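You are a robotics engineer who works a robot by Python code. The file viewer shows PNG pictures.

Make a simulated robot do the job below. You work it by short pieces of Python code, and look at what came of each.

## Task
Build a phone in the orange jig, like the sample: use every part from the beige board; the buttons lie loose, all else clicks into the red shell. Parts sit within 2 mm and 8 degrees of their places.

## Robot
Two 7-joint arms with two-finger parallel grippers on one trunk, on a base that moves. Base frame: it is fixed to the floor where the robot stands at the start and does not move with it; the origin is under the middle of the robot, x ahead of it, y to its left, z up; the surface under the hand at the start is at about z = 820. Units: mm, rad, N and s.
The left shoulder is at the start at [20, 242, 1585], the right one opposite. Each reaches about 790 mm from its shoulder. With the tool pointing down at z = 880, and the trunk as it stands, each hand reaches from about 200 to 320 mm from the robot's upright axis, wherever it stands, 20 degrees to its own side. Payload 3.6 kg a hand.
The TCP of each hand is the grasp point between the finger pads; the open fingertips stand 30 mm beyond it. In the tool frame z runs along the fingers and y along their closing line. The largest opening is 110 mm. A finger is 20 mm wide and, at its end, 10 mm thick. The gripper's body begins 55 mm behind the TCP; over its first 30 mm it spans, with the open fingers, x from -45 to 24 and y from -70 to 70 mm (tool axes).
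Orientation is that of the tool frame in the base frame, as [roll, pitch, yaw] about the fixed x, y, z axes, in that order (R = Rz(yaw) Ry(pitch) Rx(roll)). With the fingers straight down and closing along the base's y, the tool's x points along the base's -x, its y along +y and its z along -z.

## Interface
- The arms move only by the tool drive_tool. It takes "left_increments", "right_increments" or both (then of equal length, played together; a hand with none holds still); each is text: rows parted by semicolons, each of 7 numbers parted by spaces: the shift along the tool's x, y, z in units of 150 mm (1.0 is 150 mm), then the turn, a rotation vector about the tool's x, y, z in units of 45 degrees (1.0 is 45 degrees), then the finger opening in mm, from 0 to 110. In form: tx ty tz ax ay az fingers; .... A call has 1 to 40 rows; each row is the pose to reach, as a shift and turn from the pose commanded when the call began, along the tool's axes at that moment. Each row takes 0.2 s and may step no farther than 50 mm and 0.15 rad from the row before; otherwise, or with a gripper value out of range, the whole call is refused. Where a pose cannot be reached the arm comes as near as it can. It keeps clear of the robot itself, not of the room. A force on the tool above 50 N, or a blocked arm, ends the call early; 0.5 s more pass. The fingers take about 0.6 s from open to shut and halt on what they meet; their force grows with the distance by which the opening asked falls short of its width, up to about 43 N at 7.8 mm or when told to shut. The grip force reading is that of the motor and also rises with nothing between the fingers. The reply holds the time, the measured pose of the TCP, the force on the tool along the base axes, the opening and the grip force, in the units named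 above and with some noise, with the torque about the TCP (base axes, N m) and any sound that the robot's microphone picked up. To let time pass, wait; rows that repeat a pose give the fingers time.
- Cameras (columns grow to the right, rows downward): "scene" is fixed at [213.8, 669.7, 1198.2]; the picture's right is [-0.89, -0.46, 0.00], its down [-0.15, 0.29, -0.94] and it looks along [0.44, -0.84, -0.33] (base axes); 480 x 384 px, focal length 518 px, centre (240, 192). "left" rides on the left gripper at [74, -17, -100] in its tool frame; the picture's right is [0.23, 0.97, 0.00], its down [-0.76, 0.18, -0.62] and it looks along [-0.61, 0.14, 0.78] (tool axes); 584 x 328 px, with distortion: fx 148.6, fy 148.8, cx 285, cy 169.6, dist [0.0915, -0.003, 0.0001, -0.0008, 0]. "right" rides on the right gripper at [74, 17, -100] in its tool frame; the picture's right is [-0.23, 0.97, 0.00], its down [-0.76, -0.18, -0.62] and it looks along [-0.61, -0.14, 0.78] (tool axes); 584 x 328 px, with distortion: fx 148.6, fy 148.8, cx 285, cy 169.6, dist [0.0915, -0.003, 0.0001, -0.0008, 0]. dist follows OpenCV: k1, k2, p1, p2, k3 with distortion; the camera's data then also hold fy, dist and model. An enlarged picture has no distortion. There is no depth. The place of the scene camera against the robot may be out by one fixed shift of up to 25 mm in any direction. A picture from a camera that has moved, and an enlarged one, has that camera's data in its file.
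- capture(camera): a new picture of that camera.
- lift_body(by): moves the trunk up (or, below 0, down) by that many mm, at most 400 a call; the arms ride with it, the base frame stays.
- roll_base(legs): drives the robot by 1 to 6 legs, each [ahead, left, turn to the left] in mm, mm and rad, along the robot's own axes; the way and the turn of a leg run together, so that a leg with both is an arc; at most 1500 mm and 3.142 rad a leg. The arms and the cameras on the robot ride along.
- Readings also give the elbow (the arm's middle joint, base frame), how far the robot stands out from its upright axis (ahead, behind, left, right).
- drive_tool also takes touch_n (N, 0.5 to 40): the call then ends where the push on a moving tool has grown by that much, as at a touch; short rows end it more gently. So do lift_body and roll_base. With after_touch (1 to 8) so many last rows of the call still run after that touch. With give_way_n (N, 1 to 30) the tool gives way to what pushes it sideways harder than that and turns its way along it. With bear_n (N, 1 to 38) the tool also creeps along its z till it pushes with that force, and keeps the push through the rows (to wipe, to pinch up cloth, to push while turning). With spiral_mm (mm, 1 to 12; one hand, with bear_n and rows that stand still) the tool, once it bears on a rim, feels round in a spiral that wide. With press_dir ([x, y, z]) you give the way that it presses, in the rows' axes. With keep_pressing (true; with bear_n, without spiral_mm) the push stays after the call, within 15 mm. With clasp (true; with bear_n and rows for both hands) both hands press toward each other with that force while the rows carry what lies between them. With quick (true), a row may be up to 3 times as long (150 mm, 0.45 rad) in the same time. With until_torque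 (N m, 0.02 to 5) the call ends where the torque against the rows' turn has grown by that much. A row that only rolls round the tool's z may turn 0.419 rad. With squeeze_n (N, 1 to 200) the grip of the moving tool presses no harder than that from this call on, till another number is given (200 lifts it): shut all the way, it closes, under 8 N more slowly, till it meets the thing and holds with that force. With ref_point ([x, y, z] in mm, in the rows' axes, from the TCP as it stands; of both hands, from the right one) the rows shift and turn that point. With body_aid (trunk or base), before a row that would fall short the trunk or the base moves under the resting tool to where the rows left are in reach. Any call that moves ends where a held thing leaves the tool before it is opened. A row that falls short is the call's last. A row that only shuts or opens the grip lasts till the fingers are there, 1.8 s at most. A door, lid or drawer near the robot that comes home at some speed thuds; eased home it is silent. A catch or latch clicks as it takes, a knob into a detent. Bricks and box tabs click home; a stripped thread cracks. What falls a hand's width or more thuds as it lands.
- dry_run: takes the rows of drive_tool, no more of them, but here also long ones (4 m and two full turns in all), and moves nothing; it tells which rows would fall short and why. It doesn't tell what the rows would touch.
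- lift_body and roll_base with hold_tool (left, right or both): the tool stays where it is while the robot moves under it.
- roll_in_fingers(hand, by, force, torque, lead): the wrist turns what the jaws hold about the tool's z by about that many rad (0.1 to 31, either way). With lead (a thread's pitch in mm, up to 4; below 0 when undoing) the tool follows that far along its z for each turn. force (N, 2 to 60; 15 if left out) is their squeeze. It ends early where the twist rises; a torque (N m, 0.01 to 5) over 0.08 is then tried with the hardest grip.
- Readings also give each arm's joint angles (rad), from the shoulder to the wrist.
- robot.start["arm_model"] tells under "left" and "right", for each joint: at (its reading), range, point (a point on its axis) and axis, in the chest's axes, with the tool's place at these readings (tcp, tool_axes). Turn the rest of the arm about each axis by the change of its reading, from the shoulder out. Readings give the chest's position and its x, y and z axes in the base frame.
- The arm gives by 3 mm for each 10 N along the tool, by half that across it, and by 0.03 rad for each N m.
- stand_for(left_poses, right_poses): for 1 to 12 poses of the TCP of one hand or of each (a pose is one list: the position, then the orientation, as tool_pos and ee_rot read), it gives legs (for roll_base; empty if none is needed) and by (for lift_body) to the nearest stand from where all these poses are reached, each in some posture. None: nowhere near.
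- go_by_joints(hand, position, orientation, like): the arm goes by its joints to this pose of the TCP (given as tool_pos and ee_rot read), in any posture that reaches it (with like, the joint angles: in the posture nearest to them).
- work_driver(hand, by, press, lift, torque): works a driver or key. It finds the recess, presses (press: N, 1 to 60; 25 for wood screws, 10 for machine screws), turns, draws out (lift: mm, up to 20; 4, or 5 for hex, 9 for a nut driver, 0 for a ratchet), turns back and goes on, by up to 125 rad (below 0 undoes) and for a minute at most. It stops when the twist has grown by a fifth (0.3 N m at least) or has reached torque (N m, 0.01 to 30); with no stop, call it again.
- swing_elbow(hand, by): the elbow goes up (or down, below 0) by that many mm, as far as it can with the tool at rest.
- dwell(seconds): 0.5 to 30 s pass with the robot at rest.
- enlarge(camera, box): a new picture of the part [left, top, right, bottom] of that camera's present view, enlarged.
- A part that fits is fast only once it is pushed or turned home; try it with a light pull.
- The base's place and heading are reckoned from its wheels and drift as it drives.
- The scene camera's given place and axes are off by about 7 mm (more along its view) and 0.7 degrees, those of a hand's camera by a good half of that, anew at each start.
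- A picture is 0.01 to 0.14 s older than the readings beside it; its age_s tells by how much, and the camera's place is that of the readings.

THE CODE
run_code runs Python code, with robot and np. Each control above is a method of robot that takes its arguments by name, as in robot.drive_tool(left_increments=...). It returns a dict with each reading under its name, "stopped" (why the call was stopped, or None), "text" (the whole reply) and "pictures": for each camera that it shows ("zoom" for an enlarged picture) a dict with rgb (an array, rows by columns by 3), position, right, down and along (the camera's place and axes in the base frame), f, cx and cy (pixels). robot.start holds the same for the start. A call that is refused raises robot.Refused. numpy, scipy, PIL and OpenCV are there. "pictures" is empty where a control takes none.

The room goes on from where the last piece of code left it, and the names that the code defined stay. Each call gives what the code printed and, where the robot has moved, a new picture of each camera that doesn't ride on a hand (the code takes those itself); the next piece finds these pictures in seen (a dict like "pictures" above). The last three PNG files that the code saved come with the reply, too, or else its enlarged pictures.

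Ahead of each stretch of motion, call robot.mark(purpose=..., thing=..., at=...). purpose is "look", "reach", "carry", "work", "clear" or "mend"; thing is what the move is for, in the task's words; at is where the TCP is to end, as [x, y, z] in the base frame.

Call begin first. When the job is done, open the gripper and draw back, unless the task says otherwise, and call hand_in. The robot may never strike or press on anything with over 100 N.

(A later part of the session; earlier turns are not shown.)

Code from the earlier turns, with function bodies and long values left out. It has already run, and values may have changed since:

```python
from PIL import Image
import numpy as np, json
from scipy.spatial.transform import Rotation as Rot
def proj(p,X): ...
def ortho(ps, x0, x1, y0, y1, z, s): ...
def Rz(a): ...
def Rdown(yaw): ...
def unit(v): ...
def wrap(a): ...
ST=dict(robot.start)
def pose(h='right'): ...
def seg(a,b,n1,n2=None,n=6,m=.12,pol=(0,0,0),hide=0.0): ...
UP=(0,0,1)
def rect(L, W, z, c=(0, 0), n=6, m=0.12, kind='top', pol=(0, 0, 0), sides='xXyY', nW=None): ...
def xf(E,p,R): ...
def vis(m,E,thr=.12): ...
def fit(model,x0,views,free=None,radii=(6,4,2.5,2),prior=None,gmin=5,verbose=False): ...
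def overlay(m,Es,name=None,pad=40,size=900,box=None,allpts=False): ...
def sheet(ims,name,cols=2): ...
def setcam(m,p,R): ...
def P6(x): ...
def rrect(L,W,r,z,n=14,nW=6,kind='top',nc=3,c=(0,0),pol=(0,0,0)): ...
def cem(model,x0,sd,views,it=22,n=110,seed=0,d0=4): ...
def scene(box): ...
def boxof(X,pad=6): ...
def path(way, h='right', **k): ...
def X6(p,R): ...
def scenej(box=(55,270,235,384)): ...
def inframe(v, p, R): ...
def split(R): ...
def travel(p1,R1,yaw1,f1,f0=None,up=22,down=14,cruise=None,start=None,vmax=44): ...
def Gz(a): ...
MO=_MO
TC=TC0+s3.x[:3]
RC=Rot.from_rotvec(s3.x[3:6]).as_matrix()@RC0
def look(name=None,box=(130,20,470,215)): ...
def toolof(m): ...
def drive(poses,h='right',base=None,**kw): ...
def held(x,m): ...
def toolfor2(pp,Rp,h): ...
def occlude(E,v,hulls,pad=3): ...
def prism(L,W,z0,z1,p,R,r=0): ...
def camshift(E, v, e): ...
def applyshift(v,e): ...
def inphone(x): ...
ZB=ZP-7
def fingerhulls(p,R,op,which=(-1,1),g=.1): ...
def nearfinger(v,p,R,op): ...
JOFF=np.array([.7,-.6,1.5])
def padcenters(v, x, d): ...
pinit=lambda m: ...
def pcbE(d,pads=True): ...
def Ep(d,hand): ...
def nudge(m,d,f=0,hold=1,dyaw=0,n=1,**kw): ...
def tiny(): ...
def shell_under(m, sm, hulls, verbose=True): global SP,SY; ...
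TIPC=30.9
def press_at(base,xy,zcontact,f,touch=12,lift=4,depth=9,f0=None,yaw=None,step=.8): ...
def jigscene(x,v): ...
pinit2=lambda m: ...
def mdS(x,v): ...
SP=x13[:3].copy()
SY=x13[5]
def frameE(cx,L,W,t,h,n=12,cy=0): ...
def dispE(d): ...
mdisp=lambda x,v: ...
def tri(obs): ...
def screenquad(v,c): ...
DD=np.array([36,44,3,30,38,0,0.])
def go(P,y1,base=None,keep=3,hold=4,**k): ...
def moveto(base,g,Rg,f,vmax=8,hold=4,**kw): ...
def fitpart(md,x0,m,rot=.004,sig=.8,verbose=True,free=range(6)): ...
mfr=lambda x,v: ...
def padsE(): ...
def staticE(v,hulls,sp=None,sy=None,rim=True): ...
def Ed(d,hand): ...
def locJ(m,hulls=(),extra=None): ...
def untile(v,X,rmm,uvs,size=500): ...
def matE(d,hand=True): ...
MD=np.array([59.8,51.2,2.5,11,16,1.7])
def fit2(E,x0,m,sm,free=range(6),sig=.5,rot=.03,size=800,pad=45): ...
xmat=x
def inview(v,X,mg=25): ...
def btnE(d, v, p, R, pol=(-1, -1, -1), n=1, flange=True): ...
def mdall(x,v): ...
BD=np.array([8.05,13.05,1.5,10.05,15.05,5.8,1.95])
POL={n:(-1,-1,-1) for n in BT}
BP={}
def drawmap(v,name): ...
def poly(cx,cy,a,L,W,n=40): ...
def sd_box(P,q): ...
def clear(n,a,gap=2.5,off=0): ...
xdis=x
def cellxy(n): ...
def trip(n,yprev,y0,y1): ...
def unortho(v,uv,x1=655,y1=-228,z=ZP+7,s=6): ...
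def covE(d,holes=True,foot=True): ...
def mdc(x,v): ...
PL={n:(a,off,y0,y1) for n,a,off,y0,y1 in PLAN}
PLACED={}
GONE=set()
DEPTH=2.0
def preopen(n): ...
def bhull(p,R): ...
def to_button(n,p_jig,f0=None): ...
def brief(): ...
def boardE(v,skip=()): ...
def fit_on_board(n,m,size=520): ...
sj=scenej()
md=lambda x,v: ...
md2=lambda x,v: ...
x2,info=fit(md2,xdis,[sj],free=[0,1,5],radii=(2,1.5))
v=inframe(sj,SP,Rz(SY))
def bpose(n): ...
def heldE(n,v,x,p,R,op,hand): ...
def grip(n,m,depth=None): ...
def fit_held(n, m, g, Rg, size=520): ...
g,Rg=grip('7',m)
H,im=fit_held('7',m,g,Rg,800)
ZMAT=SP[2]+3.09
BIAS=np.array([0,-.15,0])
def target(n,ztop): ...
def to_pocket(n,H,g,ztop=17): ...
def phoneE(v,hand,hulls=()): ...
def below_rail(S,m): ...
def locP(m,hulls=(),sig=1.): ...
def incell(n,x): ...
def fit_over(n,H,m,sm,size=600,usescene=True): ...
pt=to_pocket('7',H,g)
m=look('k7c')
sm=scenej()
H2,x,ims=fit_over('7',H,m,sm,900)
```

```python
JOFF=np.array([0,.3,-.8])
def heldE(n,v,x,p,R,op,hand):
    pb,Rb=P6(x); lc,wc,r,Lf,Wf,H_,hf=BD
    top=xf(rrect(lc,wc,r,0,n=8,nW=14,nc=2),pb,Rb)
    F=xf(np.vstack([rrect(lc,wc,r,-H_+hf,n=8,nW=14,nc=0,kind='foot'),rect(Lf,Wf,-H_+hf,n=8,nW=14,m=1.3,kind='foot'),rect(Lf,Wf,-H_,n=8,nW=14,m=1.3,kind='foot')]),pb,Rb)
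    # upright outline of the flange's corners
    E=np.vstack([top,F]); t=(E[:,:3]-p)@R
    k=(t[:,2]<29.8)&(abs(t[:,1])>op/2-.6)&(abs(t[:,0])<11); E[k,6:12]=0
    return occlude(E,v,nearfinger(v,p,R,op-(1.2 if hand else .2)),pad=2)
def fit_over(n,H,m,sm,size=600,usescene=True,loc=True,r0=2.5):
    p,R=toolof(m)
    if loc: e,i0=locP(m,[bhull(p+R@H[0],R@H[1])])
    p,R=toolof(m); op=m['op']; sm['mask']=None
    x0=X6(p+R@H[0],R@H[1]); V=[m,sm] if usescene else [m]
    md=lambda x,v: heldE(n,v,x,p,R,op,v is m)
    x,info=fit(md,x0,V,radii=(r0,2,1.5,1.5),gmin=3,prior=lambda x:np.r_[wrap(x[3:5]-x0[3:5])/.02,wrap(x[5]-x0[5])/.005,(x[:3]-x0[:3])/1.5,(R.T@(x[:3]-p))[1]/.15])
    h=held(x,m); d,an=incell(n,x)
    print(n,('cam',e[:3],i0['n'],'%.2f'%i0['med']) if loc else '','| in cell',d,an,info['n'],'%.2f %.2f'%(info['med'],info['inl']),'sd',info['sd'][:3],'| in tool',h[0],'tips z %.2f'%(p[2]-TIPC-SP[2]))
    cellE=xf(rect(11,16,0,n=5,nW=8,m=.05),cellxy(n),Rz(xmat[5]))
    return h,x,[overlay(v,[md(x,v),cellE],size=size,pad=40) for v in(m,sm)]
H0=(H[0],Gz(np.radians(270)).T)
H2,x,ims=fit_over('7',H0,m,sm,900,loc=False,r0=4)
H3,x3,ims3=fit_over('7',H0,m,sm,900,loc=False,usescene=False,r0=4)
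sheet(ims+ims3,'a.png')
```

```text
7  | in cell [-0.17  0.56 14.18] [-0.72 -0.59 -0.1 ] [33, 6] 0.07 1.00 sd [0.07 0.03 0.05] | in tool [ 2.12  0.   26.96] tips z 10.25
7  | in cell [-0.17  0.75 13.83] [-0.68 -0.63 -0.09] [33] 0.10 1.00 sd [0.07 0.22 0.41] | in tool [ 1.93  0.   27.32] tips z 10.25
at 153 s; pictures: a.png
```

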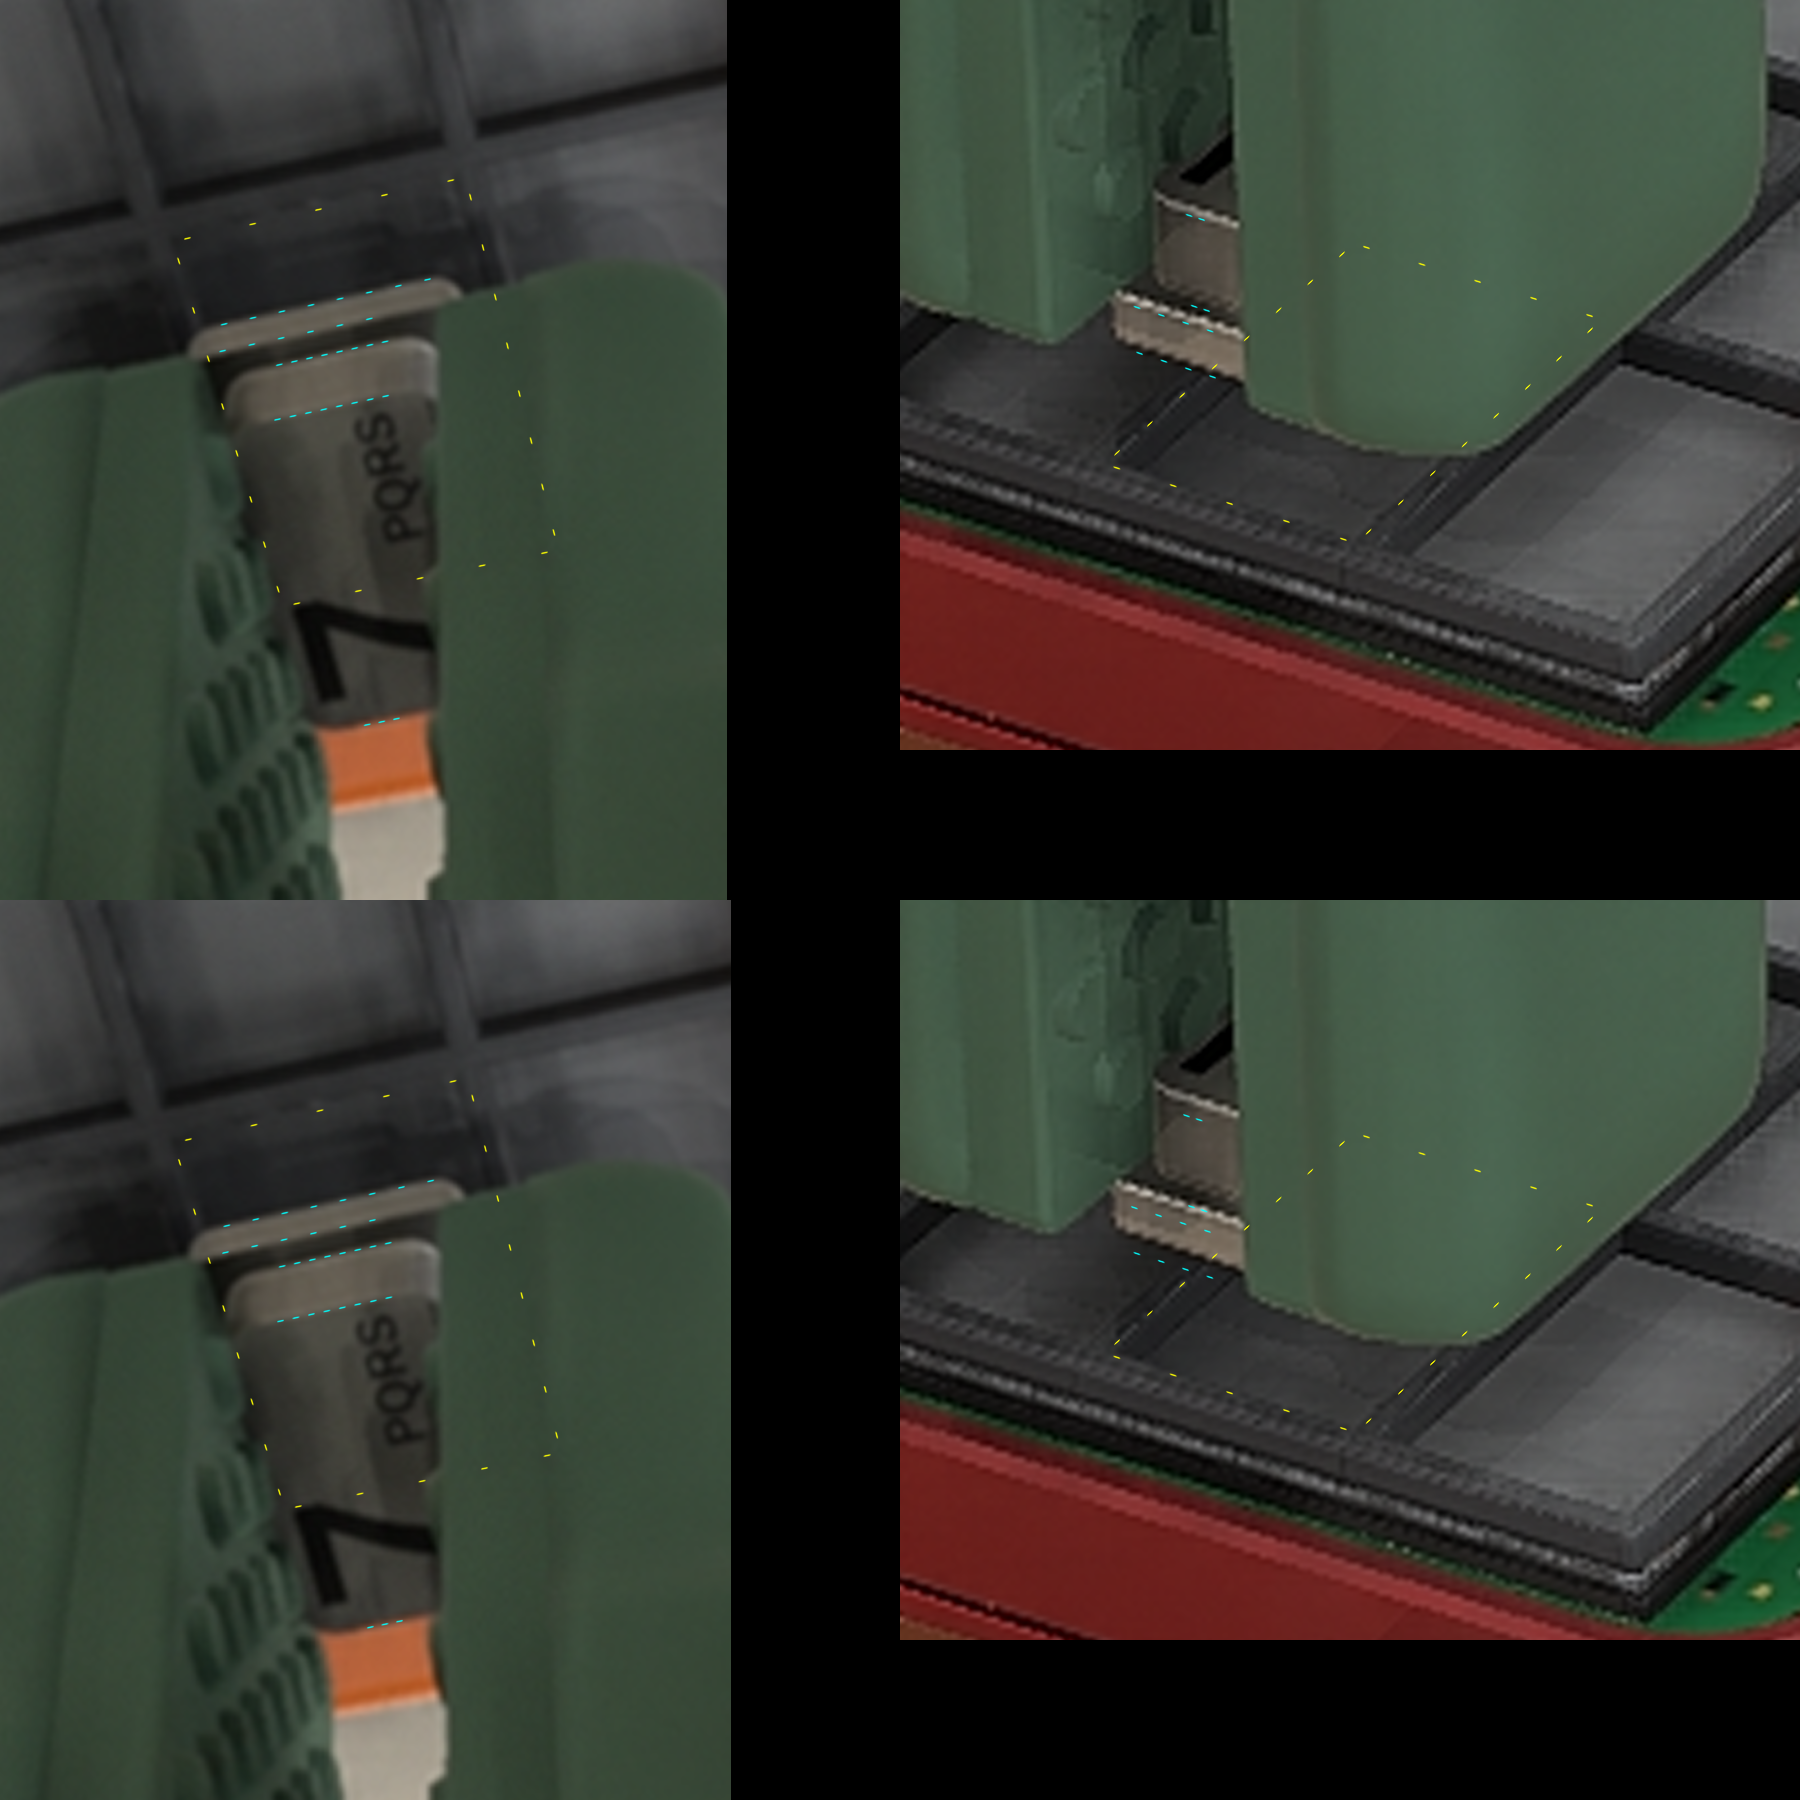

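```python
def lower(n,H,m,ztop,hold=4,**k):
    base=toolof(m); pb,Rb=target(n,ztop); Rt=Rb@Gz(np.radians(PL[n][0])); pt=pb-Rt@H[0]
    moveto(base,pt,Rt,ST['right_cmd_open'],vmax=5,hold=hold,**k); brief(); return pt,Rt
H=H2
lower('7',H,m,9.6)
m=look('k7d'); sm=scenej(); H,x,ims=fit_over('7',H,m,sm,900)
sheet(ims,'a.png')
```

```text
t 154.1 pos [529.9, 266.2, 891.2] F [0.8, -0.2, 0.8] open 7.0 gf 21.8 q7 [1.485, -1.501, 0.7]  
7 ('cam', array([-0.44, -0.55, -0.7 ]), [273], '0.28') | in cell [-0.2  -0.34 10.31] [-1.33 -0.17 -0.1 ] [32, 10] 0.15 0.98 sd [0.07 0.03 0.06] | in tool [ 2.29  0.   26.6 ] tips z 6.01
at 154 s; pictures: scene, a.png
```

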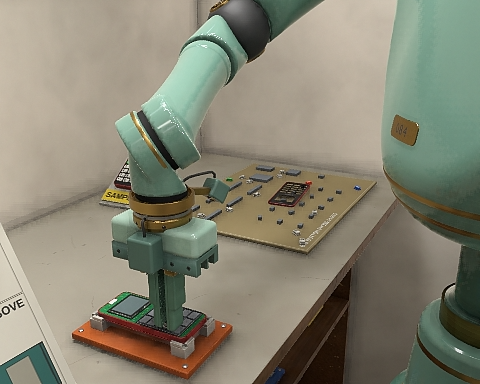

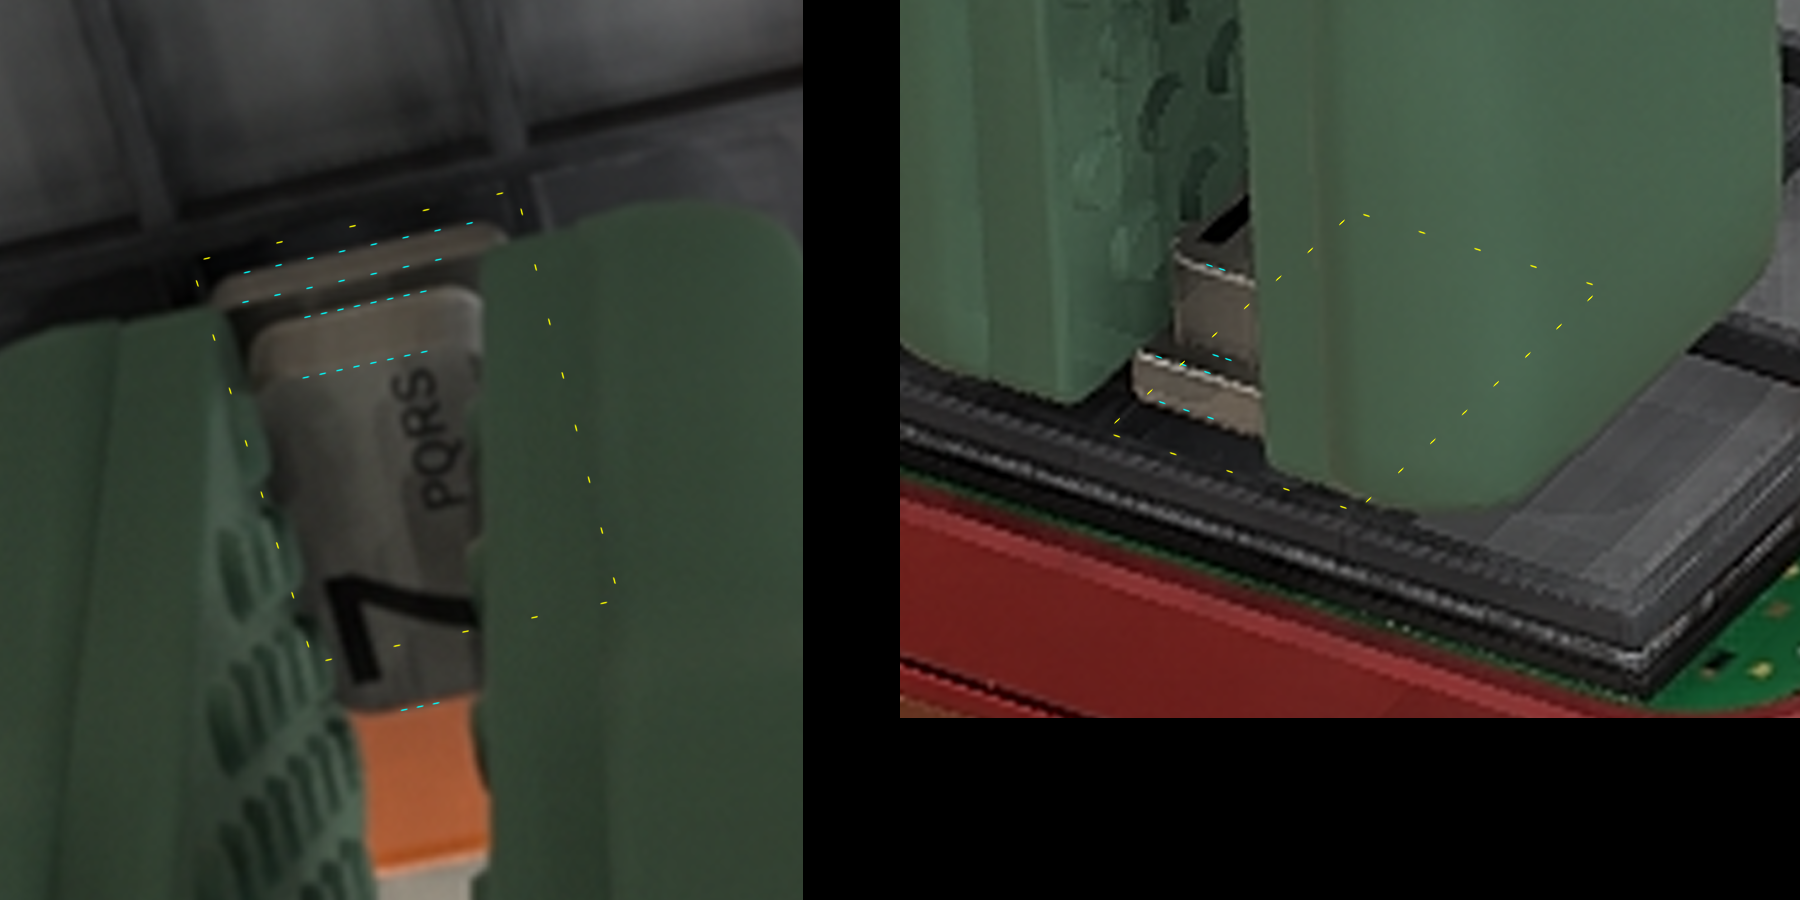

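```python
def silE(v,pb,Rb,L,W,r,z0,z1,n=3):
    d=Rb.T@(v['position']-pb); u=unit(np.array([-d[1],d[0],0])); E=[]
    if abs(d[2])/np.linalg.norm(d)>.75: return np.zeros((0,15))
    for s in(-1,1):
        q=np.array([np.sign(s*u[0])*(L/2-r),np.sign(s*u[1])*(W/2-r),0])+s*u*r
        E.append(seg(q+[0,0,z0],q+[0,0,z1],UP,None,n,.25))
    return xf(np.vstack(E),pb,Rb)
RF=1.0
def heldE(n,v,x,p,R,op,hand):
    pb,Rb=P6(x); lc,wc,r,Lf,Wf,H_,hf=BD
    top=xf(rrect(lc,wc,r,0,n=8,nW=14,nc=2),pb,Rb)
    F=xf(np.vstack([rrect(lc,wc,r,-H_+hf,n=8,nW=14,nc=3,kind='foot'),rrect(Lf,Wf,RF,-H_+hf,n=8,nW=14,nc=0,kind='foot'),rrect(Lf,Wf,RF,-H_,n=8,nW=14,nc=3,kind='foot')]),pb,Rb)
    E=np.vstack([top,F]); t=(E[:,:3]-p)@R
    k=(t[:,2]<29.8)&(abs(t[:,1])>op/2-.6)&(abs(t[:,0])<11); E[k,6:12]=0
    E=np.vstack([E,silE(v,pb,Rb,lc,wc,r,-H_+hf,0,4),silE(v,pb,Rb,Lf,Wf,RF,-H_,-H_+hf,3)])
    return occlude(E,v,nearfinger(v,p,R,op-(1.2 if hand else .2)),pad=2)
def fit_over(n,H,m,sm,size=600,usescene=True,loc=True,r0=2.5,sy=.15):
    p,R=toolof(m)
    if loc: e,i0=locP(m,[bhull(p+R@H[0],R@H[1])])
    p,R=toolof(m); op=m['op']; sm['mask']=None
    x0=X6(p+R@H[0],R@Gz(np.radians(PL[n][0])).T); V=[m,sm] if usescene else [m]
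    md=lambda x,v: heldE(n,v,x,p,R,op,v is m)
    x,info=fit(md,x0,V,radii=(r0,2,1.5,1.5),gmin=3,prior=lambda x:np.r_[wrap(x[3:5]-x0[3:5])/.02,wrap(x[5]-x0[5])/.005,(x[:3]-x0[:3])/1.5,(R.T@(x[:3]-p))[1]/sy])
    h=held(x,m); d,an=incell(n,x)
    print(n,'cam %s %s %.2f'%(e[:3],i0['n'],i0['med']) if loc else '','| in cell',d,an,info['n'],'%.2f %.2f'%(info['med'],info['inl']),'sd',info['sd'][:3],'| in tool',h[0],'tips z %.2f'%(p[2]-TIPC-SP[2]))
    cellE=xf(rect(11,16,0,n=5,nW=8,m=.05),cellxy(n),Rz(xmat[5]))
    return h,x,[overlay(v,[md(x,v),cellE],size=size,pad=25) for v in(m,sm)]
H,x,ims=fit_over('7',H,m,sm,900,loc=False,sy=1)
H_,x_,_=fit_over('7',H,m,sm,900,loc=False,sy=1,usescene=False)
# the pocket as the scene camera and the hand camera each see the mat right now
for v,hand in((m,True),(sm,False)):
    p,R=toolof(m); hl=fingerhulls(p,R,m['op'],g=-.6)+[bhull(*P6(x))]
    md=lambda y,v: occlude(xf(matE(MD,hand)[40:],*P6(y)),v,hl)
    y,info=fit(md,xmat,[v],free=[0,1,5],radii=(2,1.5)); print('mat offset',y-xmat,info['n'],info['med'])
sheet(ims,'a.png')
```

```text
7  | in cell [ 0.08 -0.3  10.24] [-0.52 -0.1  -0.14] [39, 19] 0.22 1.00 sd [0.07 0.03 0.05] | in tool [ 2.25 -0.28 26.67] tips z 6.01
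7  | in cell [ 0.09 -0.07  9.81] [-1.13  0.01 -0.12] [38] 0.15 1.00 sd [0.1  0.22 0.43] | in tool [ 2.03 -0.29 27.1 ] tips z 6.01
mat offset [0.02 0.1  0.   0.   0.   0.  ] [72] 0.14577633126333173
mat offset [ 0.05 -0.12  0.    0.    0.   -0.  ] [64] 0.2591355692032925
at 154 s; pictures: a.png
```

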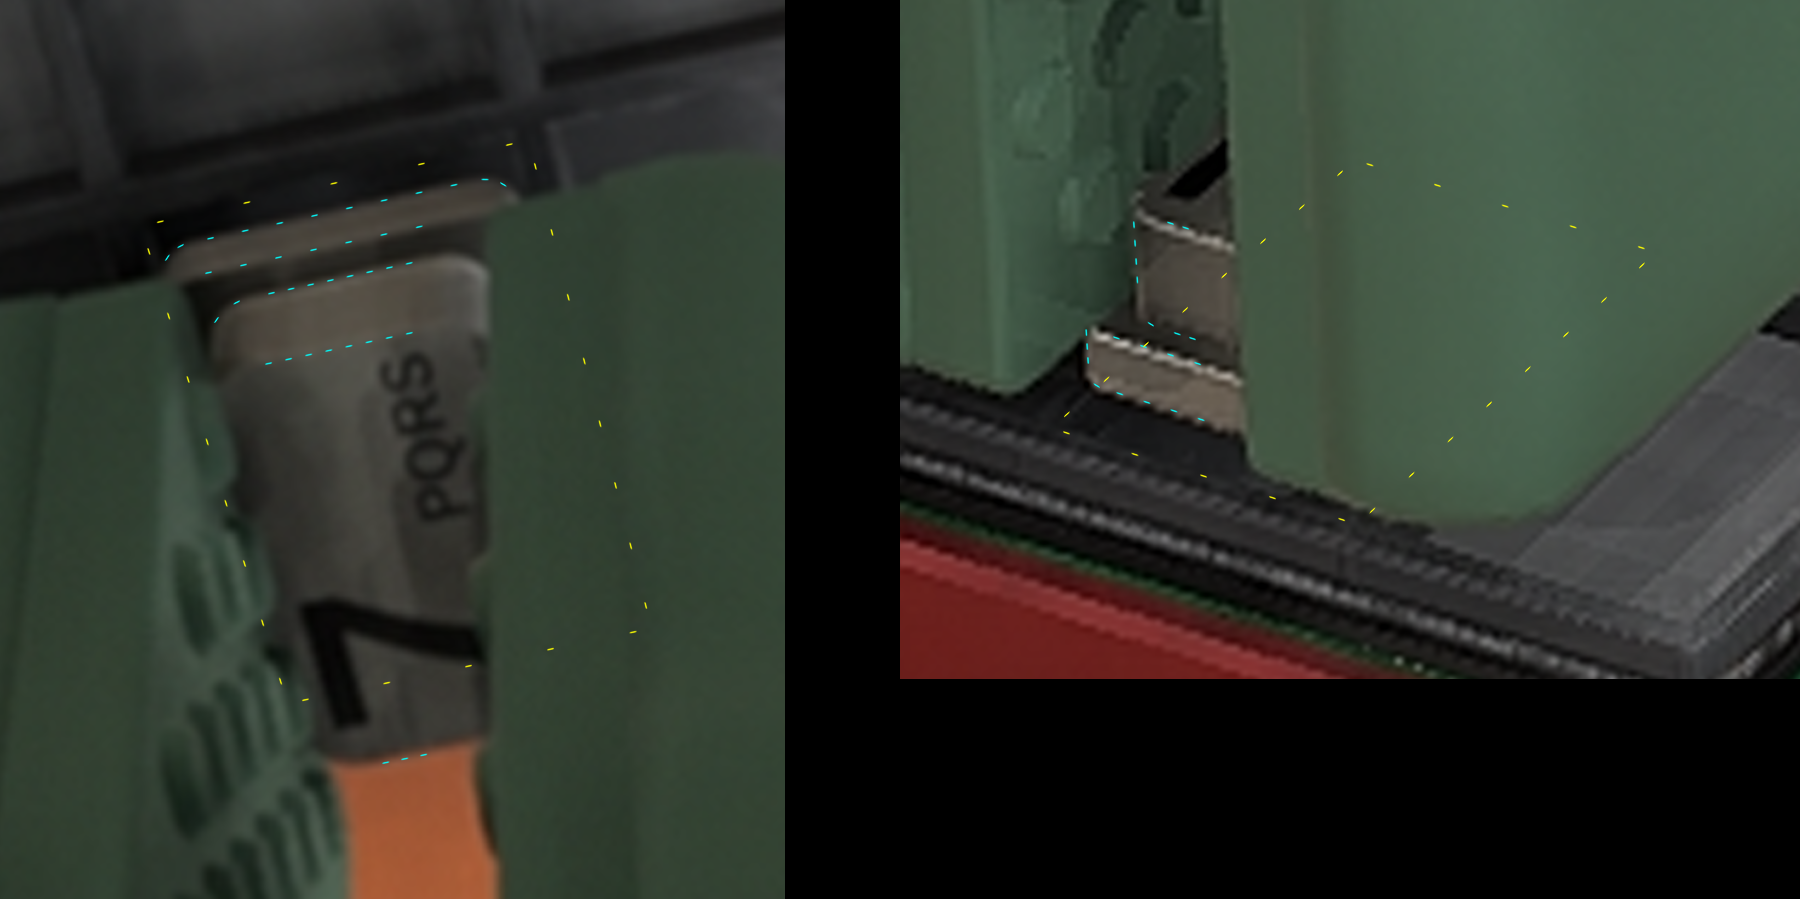

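```python
def settle(n,x,m,ztop,touch=2.5,hold=2):
    d,an=incell(n,x); p,R=toolof(m); dl=Rz(xmat[5])@np.r_[BIAS[:2]-d[:2],0]; dz=ztop-d[2]; f=ST['right_cmd_open']
    k=max(1,int(np.ceil(-dz/.9))); P=[(p+dl+[0,0,dz*i/k],R,f) for i in range(1,k+1)]
    drive(P+[P[-1]]*hold,base=(p,R),**({'touch_n':touch} if touch else {})); brief(); return P[-1][:2]
xx=x.copy(); xx[:3]=x[:3]*.7+x_[:3]*.3
B=settle('7',xx,m,7.7)
m=look('k7e'); sm=scenej(); H,x,ims=fit_over('7',H,m,sm,900,sy=.5)
sheet(ims,'a.png')
```

```text
t 155.4 pos [530.3, 266.7, 887.4] F [0.5, -0.6, 2.3] open 7.0 gf 21.6 q7 [1.482, -1.496, 0.693] stopped in row 4 (right hand): the force on the tool changed by as much as was asked; the commanded pose now lies on the row's line, as far along as the tool got ["stopped in row 4 (right hand): the force on the tool changed by as much as was asked; the commanded pose now lies on the row's line, as far along as the tool got"]
7 cam [-0.5  -0.56  0.2 ] [261] 0.27 | in cell [0.47 0.1  8.51] [-1.28 -0.17 -0.16] [32, 21] 0.17 0.98 sd [0.08 0.02 0.06] | in tool [ 2.29 -0.24 26.54] tips z 4.15
at 155 s; pictures: scene, a.png
```

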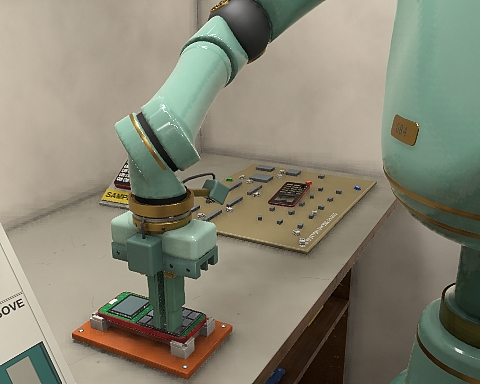

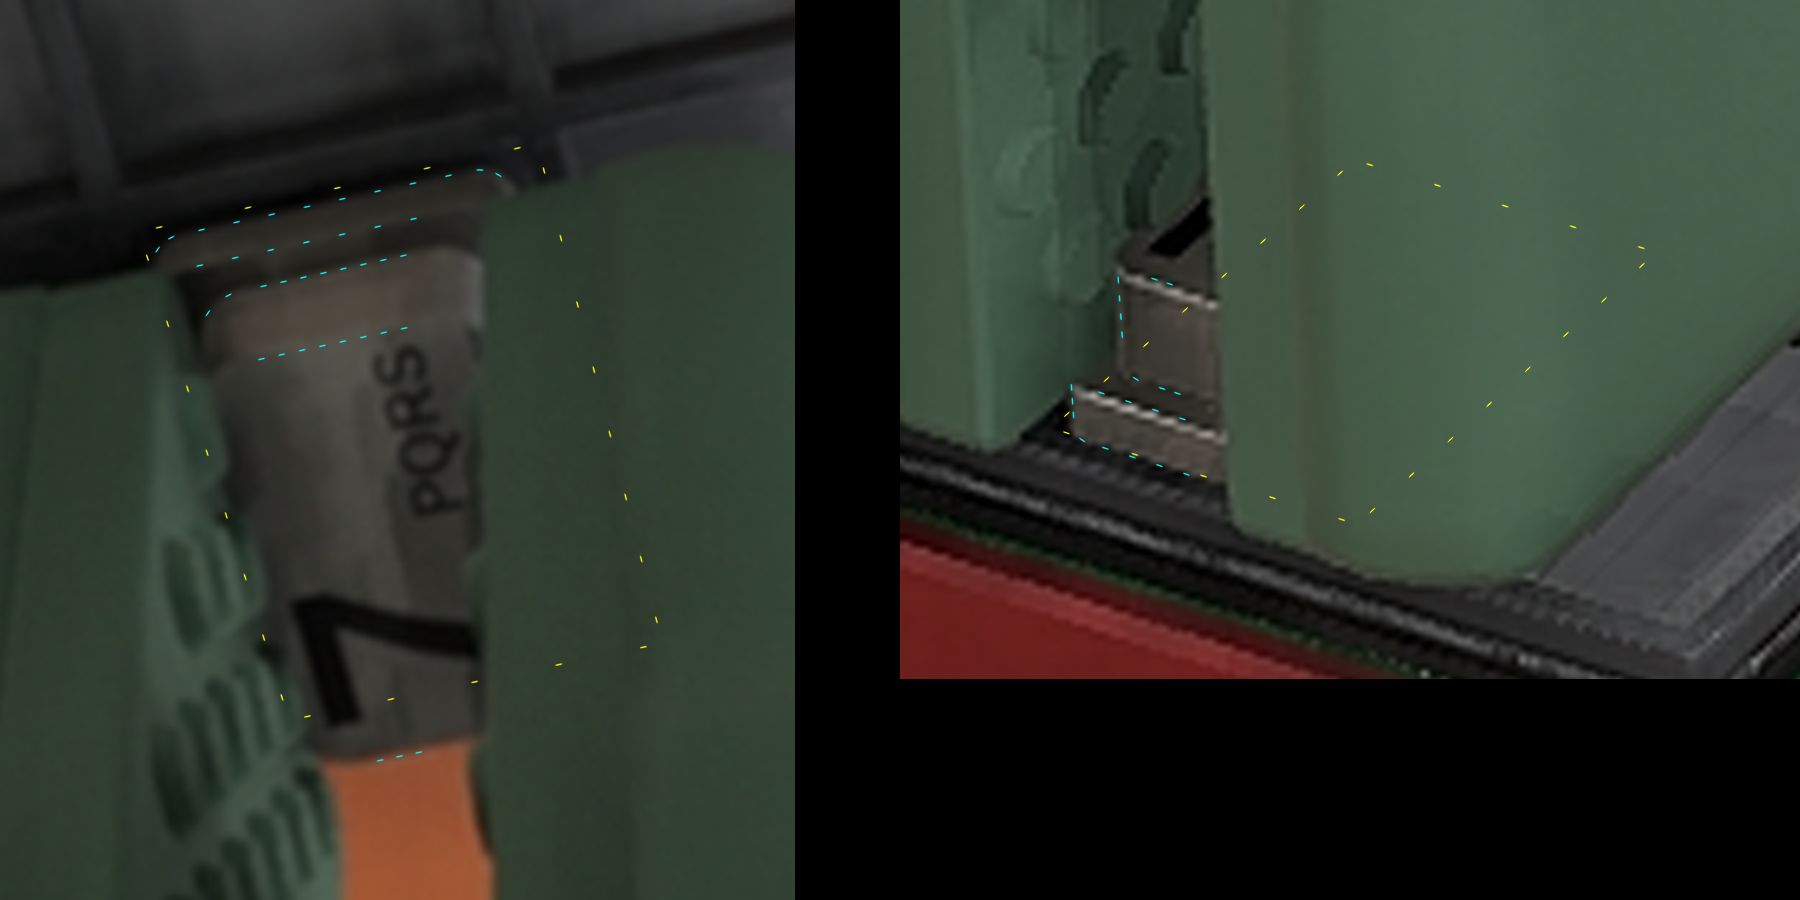

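```python
p,R=toolof(m); q=p+Rz(SY)@np.array([-.4,-.15,.8])
drive([(q,R,0)]*7,base=(p,R)); brief()
m=look('k7f'); sm=scenej(); H,x,ims=fit_over('7',H,m,sm,900,sy=.5)
sheet([np.clip(i*1.8,0,255).astype(np.uint8) for i in ims],'a.png')
```

```text
t 156.9 pos [528.6, 266.7, 890.4] F [-0.3, -0.2, -0.7] open 7.0 gf 21.7 q7 [1.484, -1.499, 0.7]  
7 cam [ 0.   -0.64 -0.81] [265] 0.31 | in cell [-0.2   0.04  9.56] [-0.73  0.07 -0.16] [38, 21] 0.20 1.00 sd [0.07 0.03 0.06] | in tool [ 2.26 -0.26 26.65] tips z 5.31
at 157 s; pictures: scene, a.png
```

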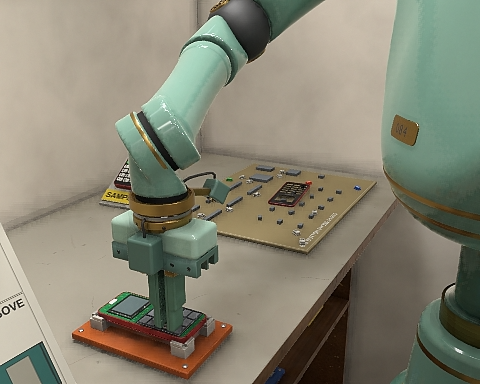

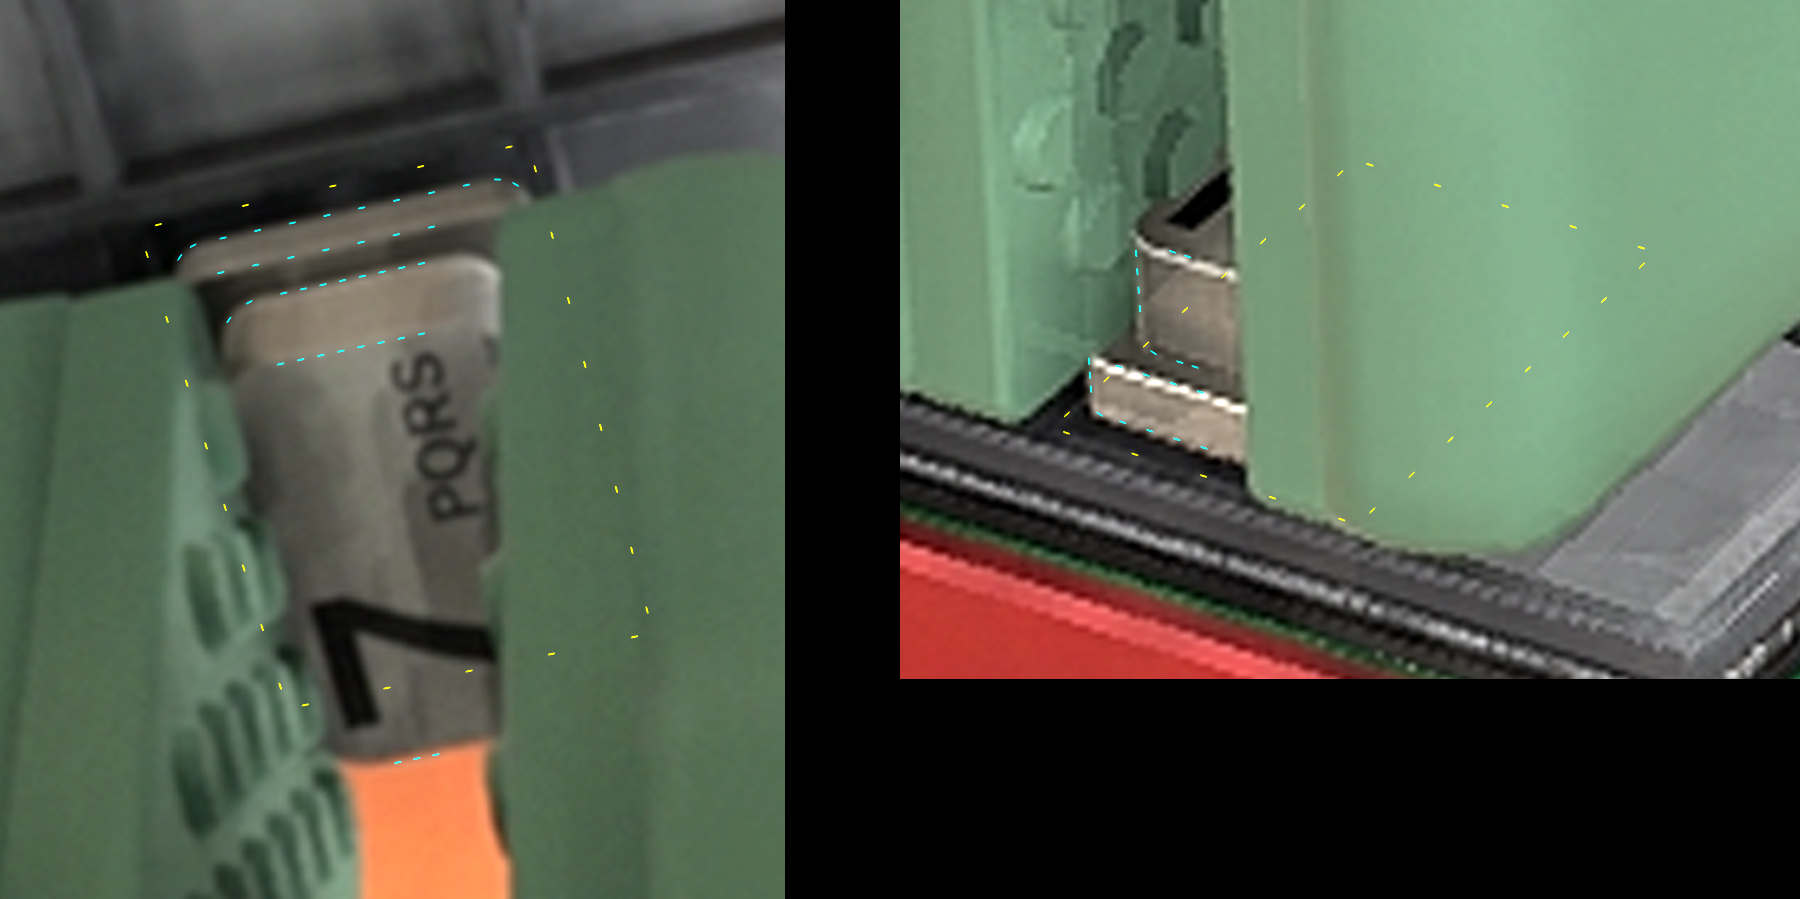

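```python
p,R=toolof(m); P=[(p+Rz(SY)@np.array([0,-.1,0])-[0,0,.62*i],R,0) for i in (1,2,3)]
drive(P+[P[-1]]*3,base=(p,R),touch_n=2.5); brief()
m=look('k7g'); sm=scenej(); H,x,ims=fit_over('7',H,m,sm,900,sy=.5)
sheet([np.clip(i*1.8,0,255).astype(np.uint8) for i in ims],'a.png')
```

```text
t 158.0 pos [527.6, 266.6, 889.3] F [-0.2, -1.4, 0.8] open 7.0 gf 22.3 q7 [1.482, -1.497, 0.696] stopped in row 3 (right hand): the force on the tool changed by as much as was asked; the commanded pose now lies on the row's line, as far along as the tool got ["stopped in row 3 (right hand): the force on the tool changed by as much as was asked; the commanded pose now lies on the row's line, as far along as the tool got"]
7 cam [ 0.48 -0.22 -0.95] [265] 0.30 | in cell [-0.11  0.23  8.63] [-1.21 -0.15 -0.17] [34, 21] 0.15 0.98 sd [0.07 0.02 0.05] | in tool [ 2.29 -0.25 26.59] tips z 4.32
at 158 s; pictures: scene, a.png
```

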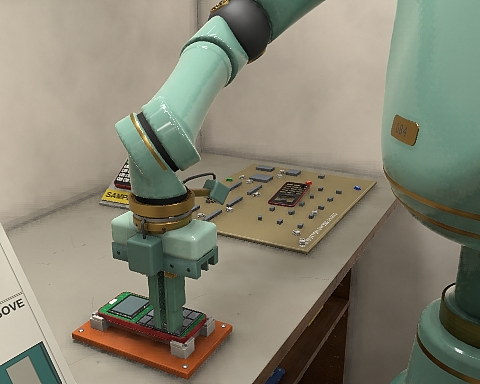

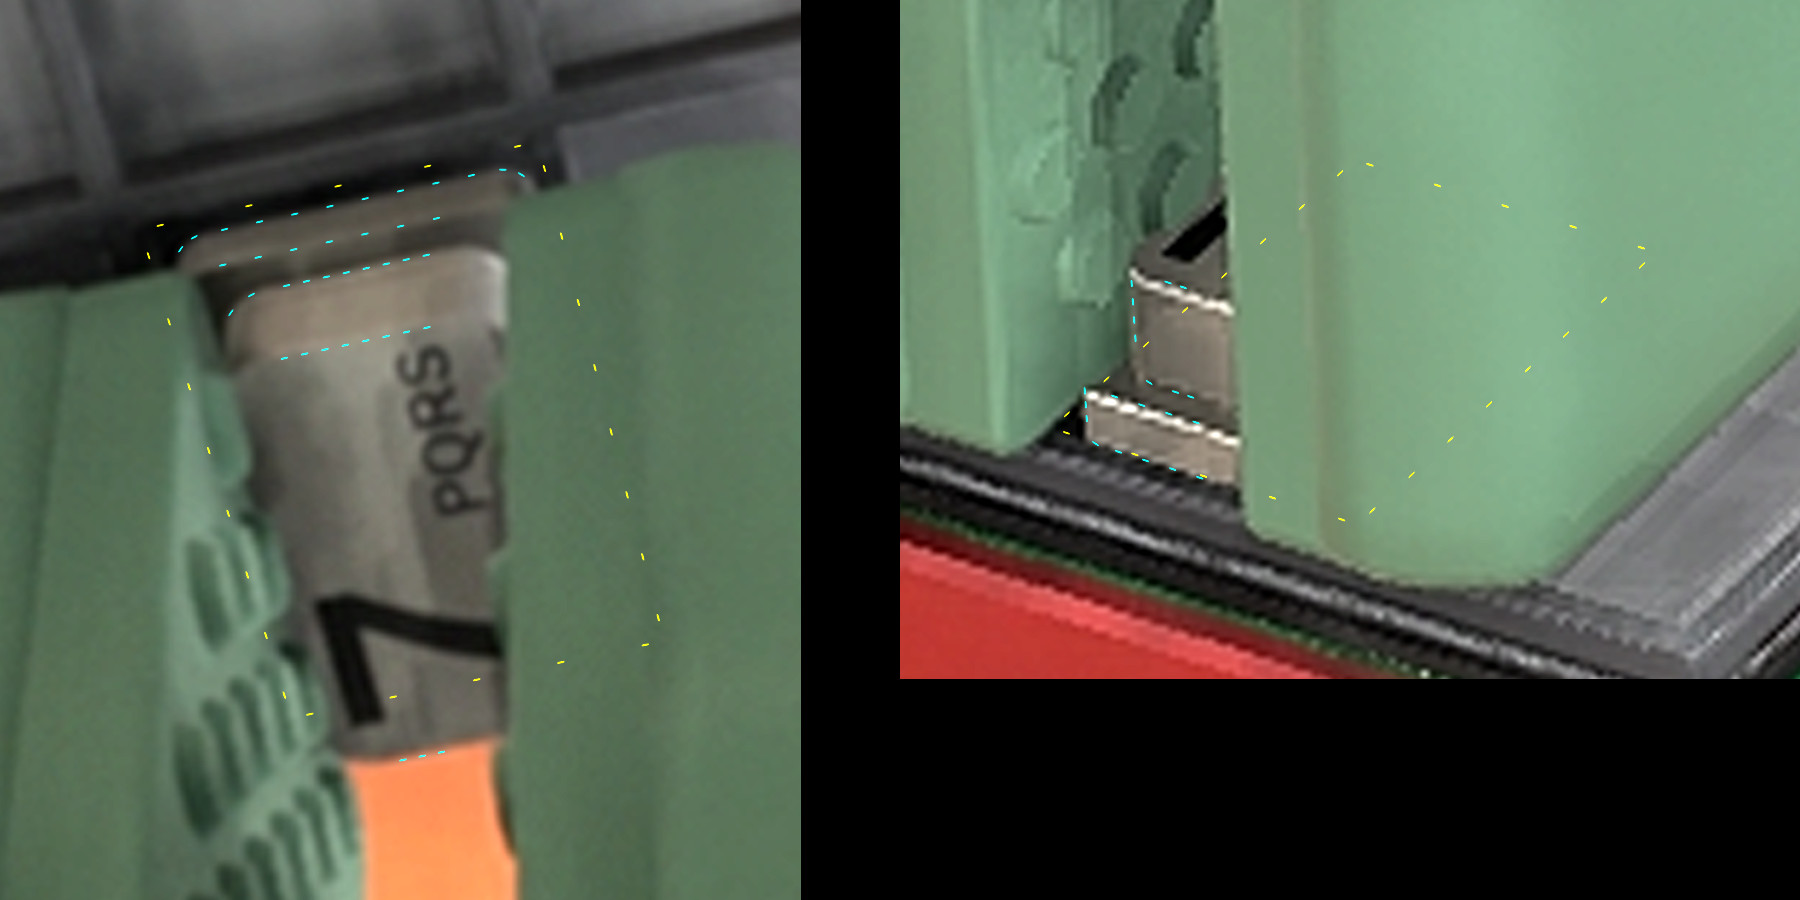

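```python
from PIL import ImageDraw
def flat(v,x0,x1,y0,y1,dz=0,s=22,gain=1.):
    w=inframe(v,P6(xmat)[0],Rz(xmat[5])); im=np.clip(ortho(w,x0,x1,y0,y1,dz,s)*gain,0,255).astype(np.uint8); I=Image.fromarray(im); d=ImageDraw.Draw(I)
    for i in range(-2,3):
        for j in(-1,0,1):
            for a in(-1,1):
                for t in(-.5,0,.5):
                    X=11.8*i+a*5.5; Y=16.8*j+t*8; d.line([((y1-Y)*s-3,(x1-X)*s),((y1-Y)*s+3,(x1-X)*s)],fill=(255,255,0))
                    X=11.8*i+t*5.5; Y=16.8*j+a*8; d.line([((y1-Y)*s,(x1-X)*s-3),((y1-Y)*s,(x1-X)*s+3)],fill=(255,255,0))
    return np.array(I)
sheet([flat(MO['k7c'],-8,32,-12,28,gain=2),flat(MO['mat_in'],-8,32,-12,28,gain=1.3),flat(m,-22,18,-12,28,gain=3),flat(MO['m6'],-32,8,-12,28,gain=2)],'a.png')
```

```text
at 158 s; pictures: a.png
```

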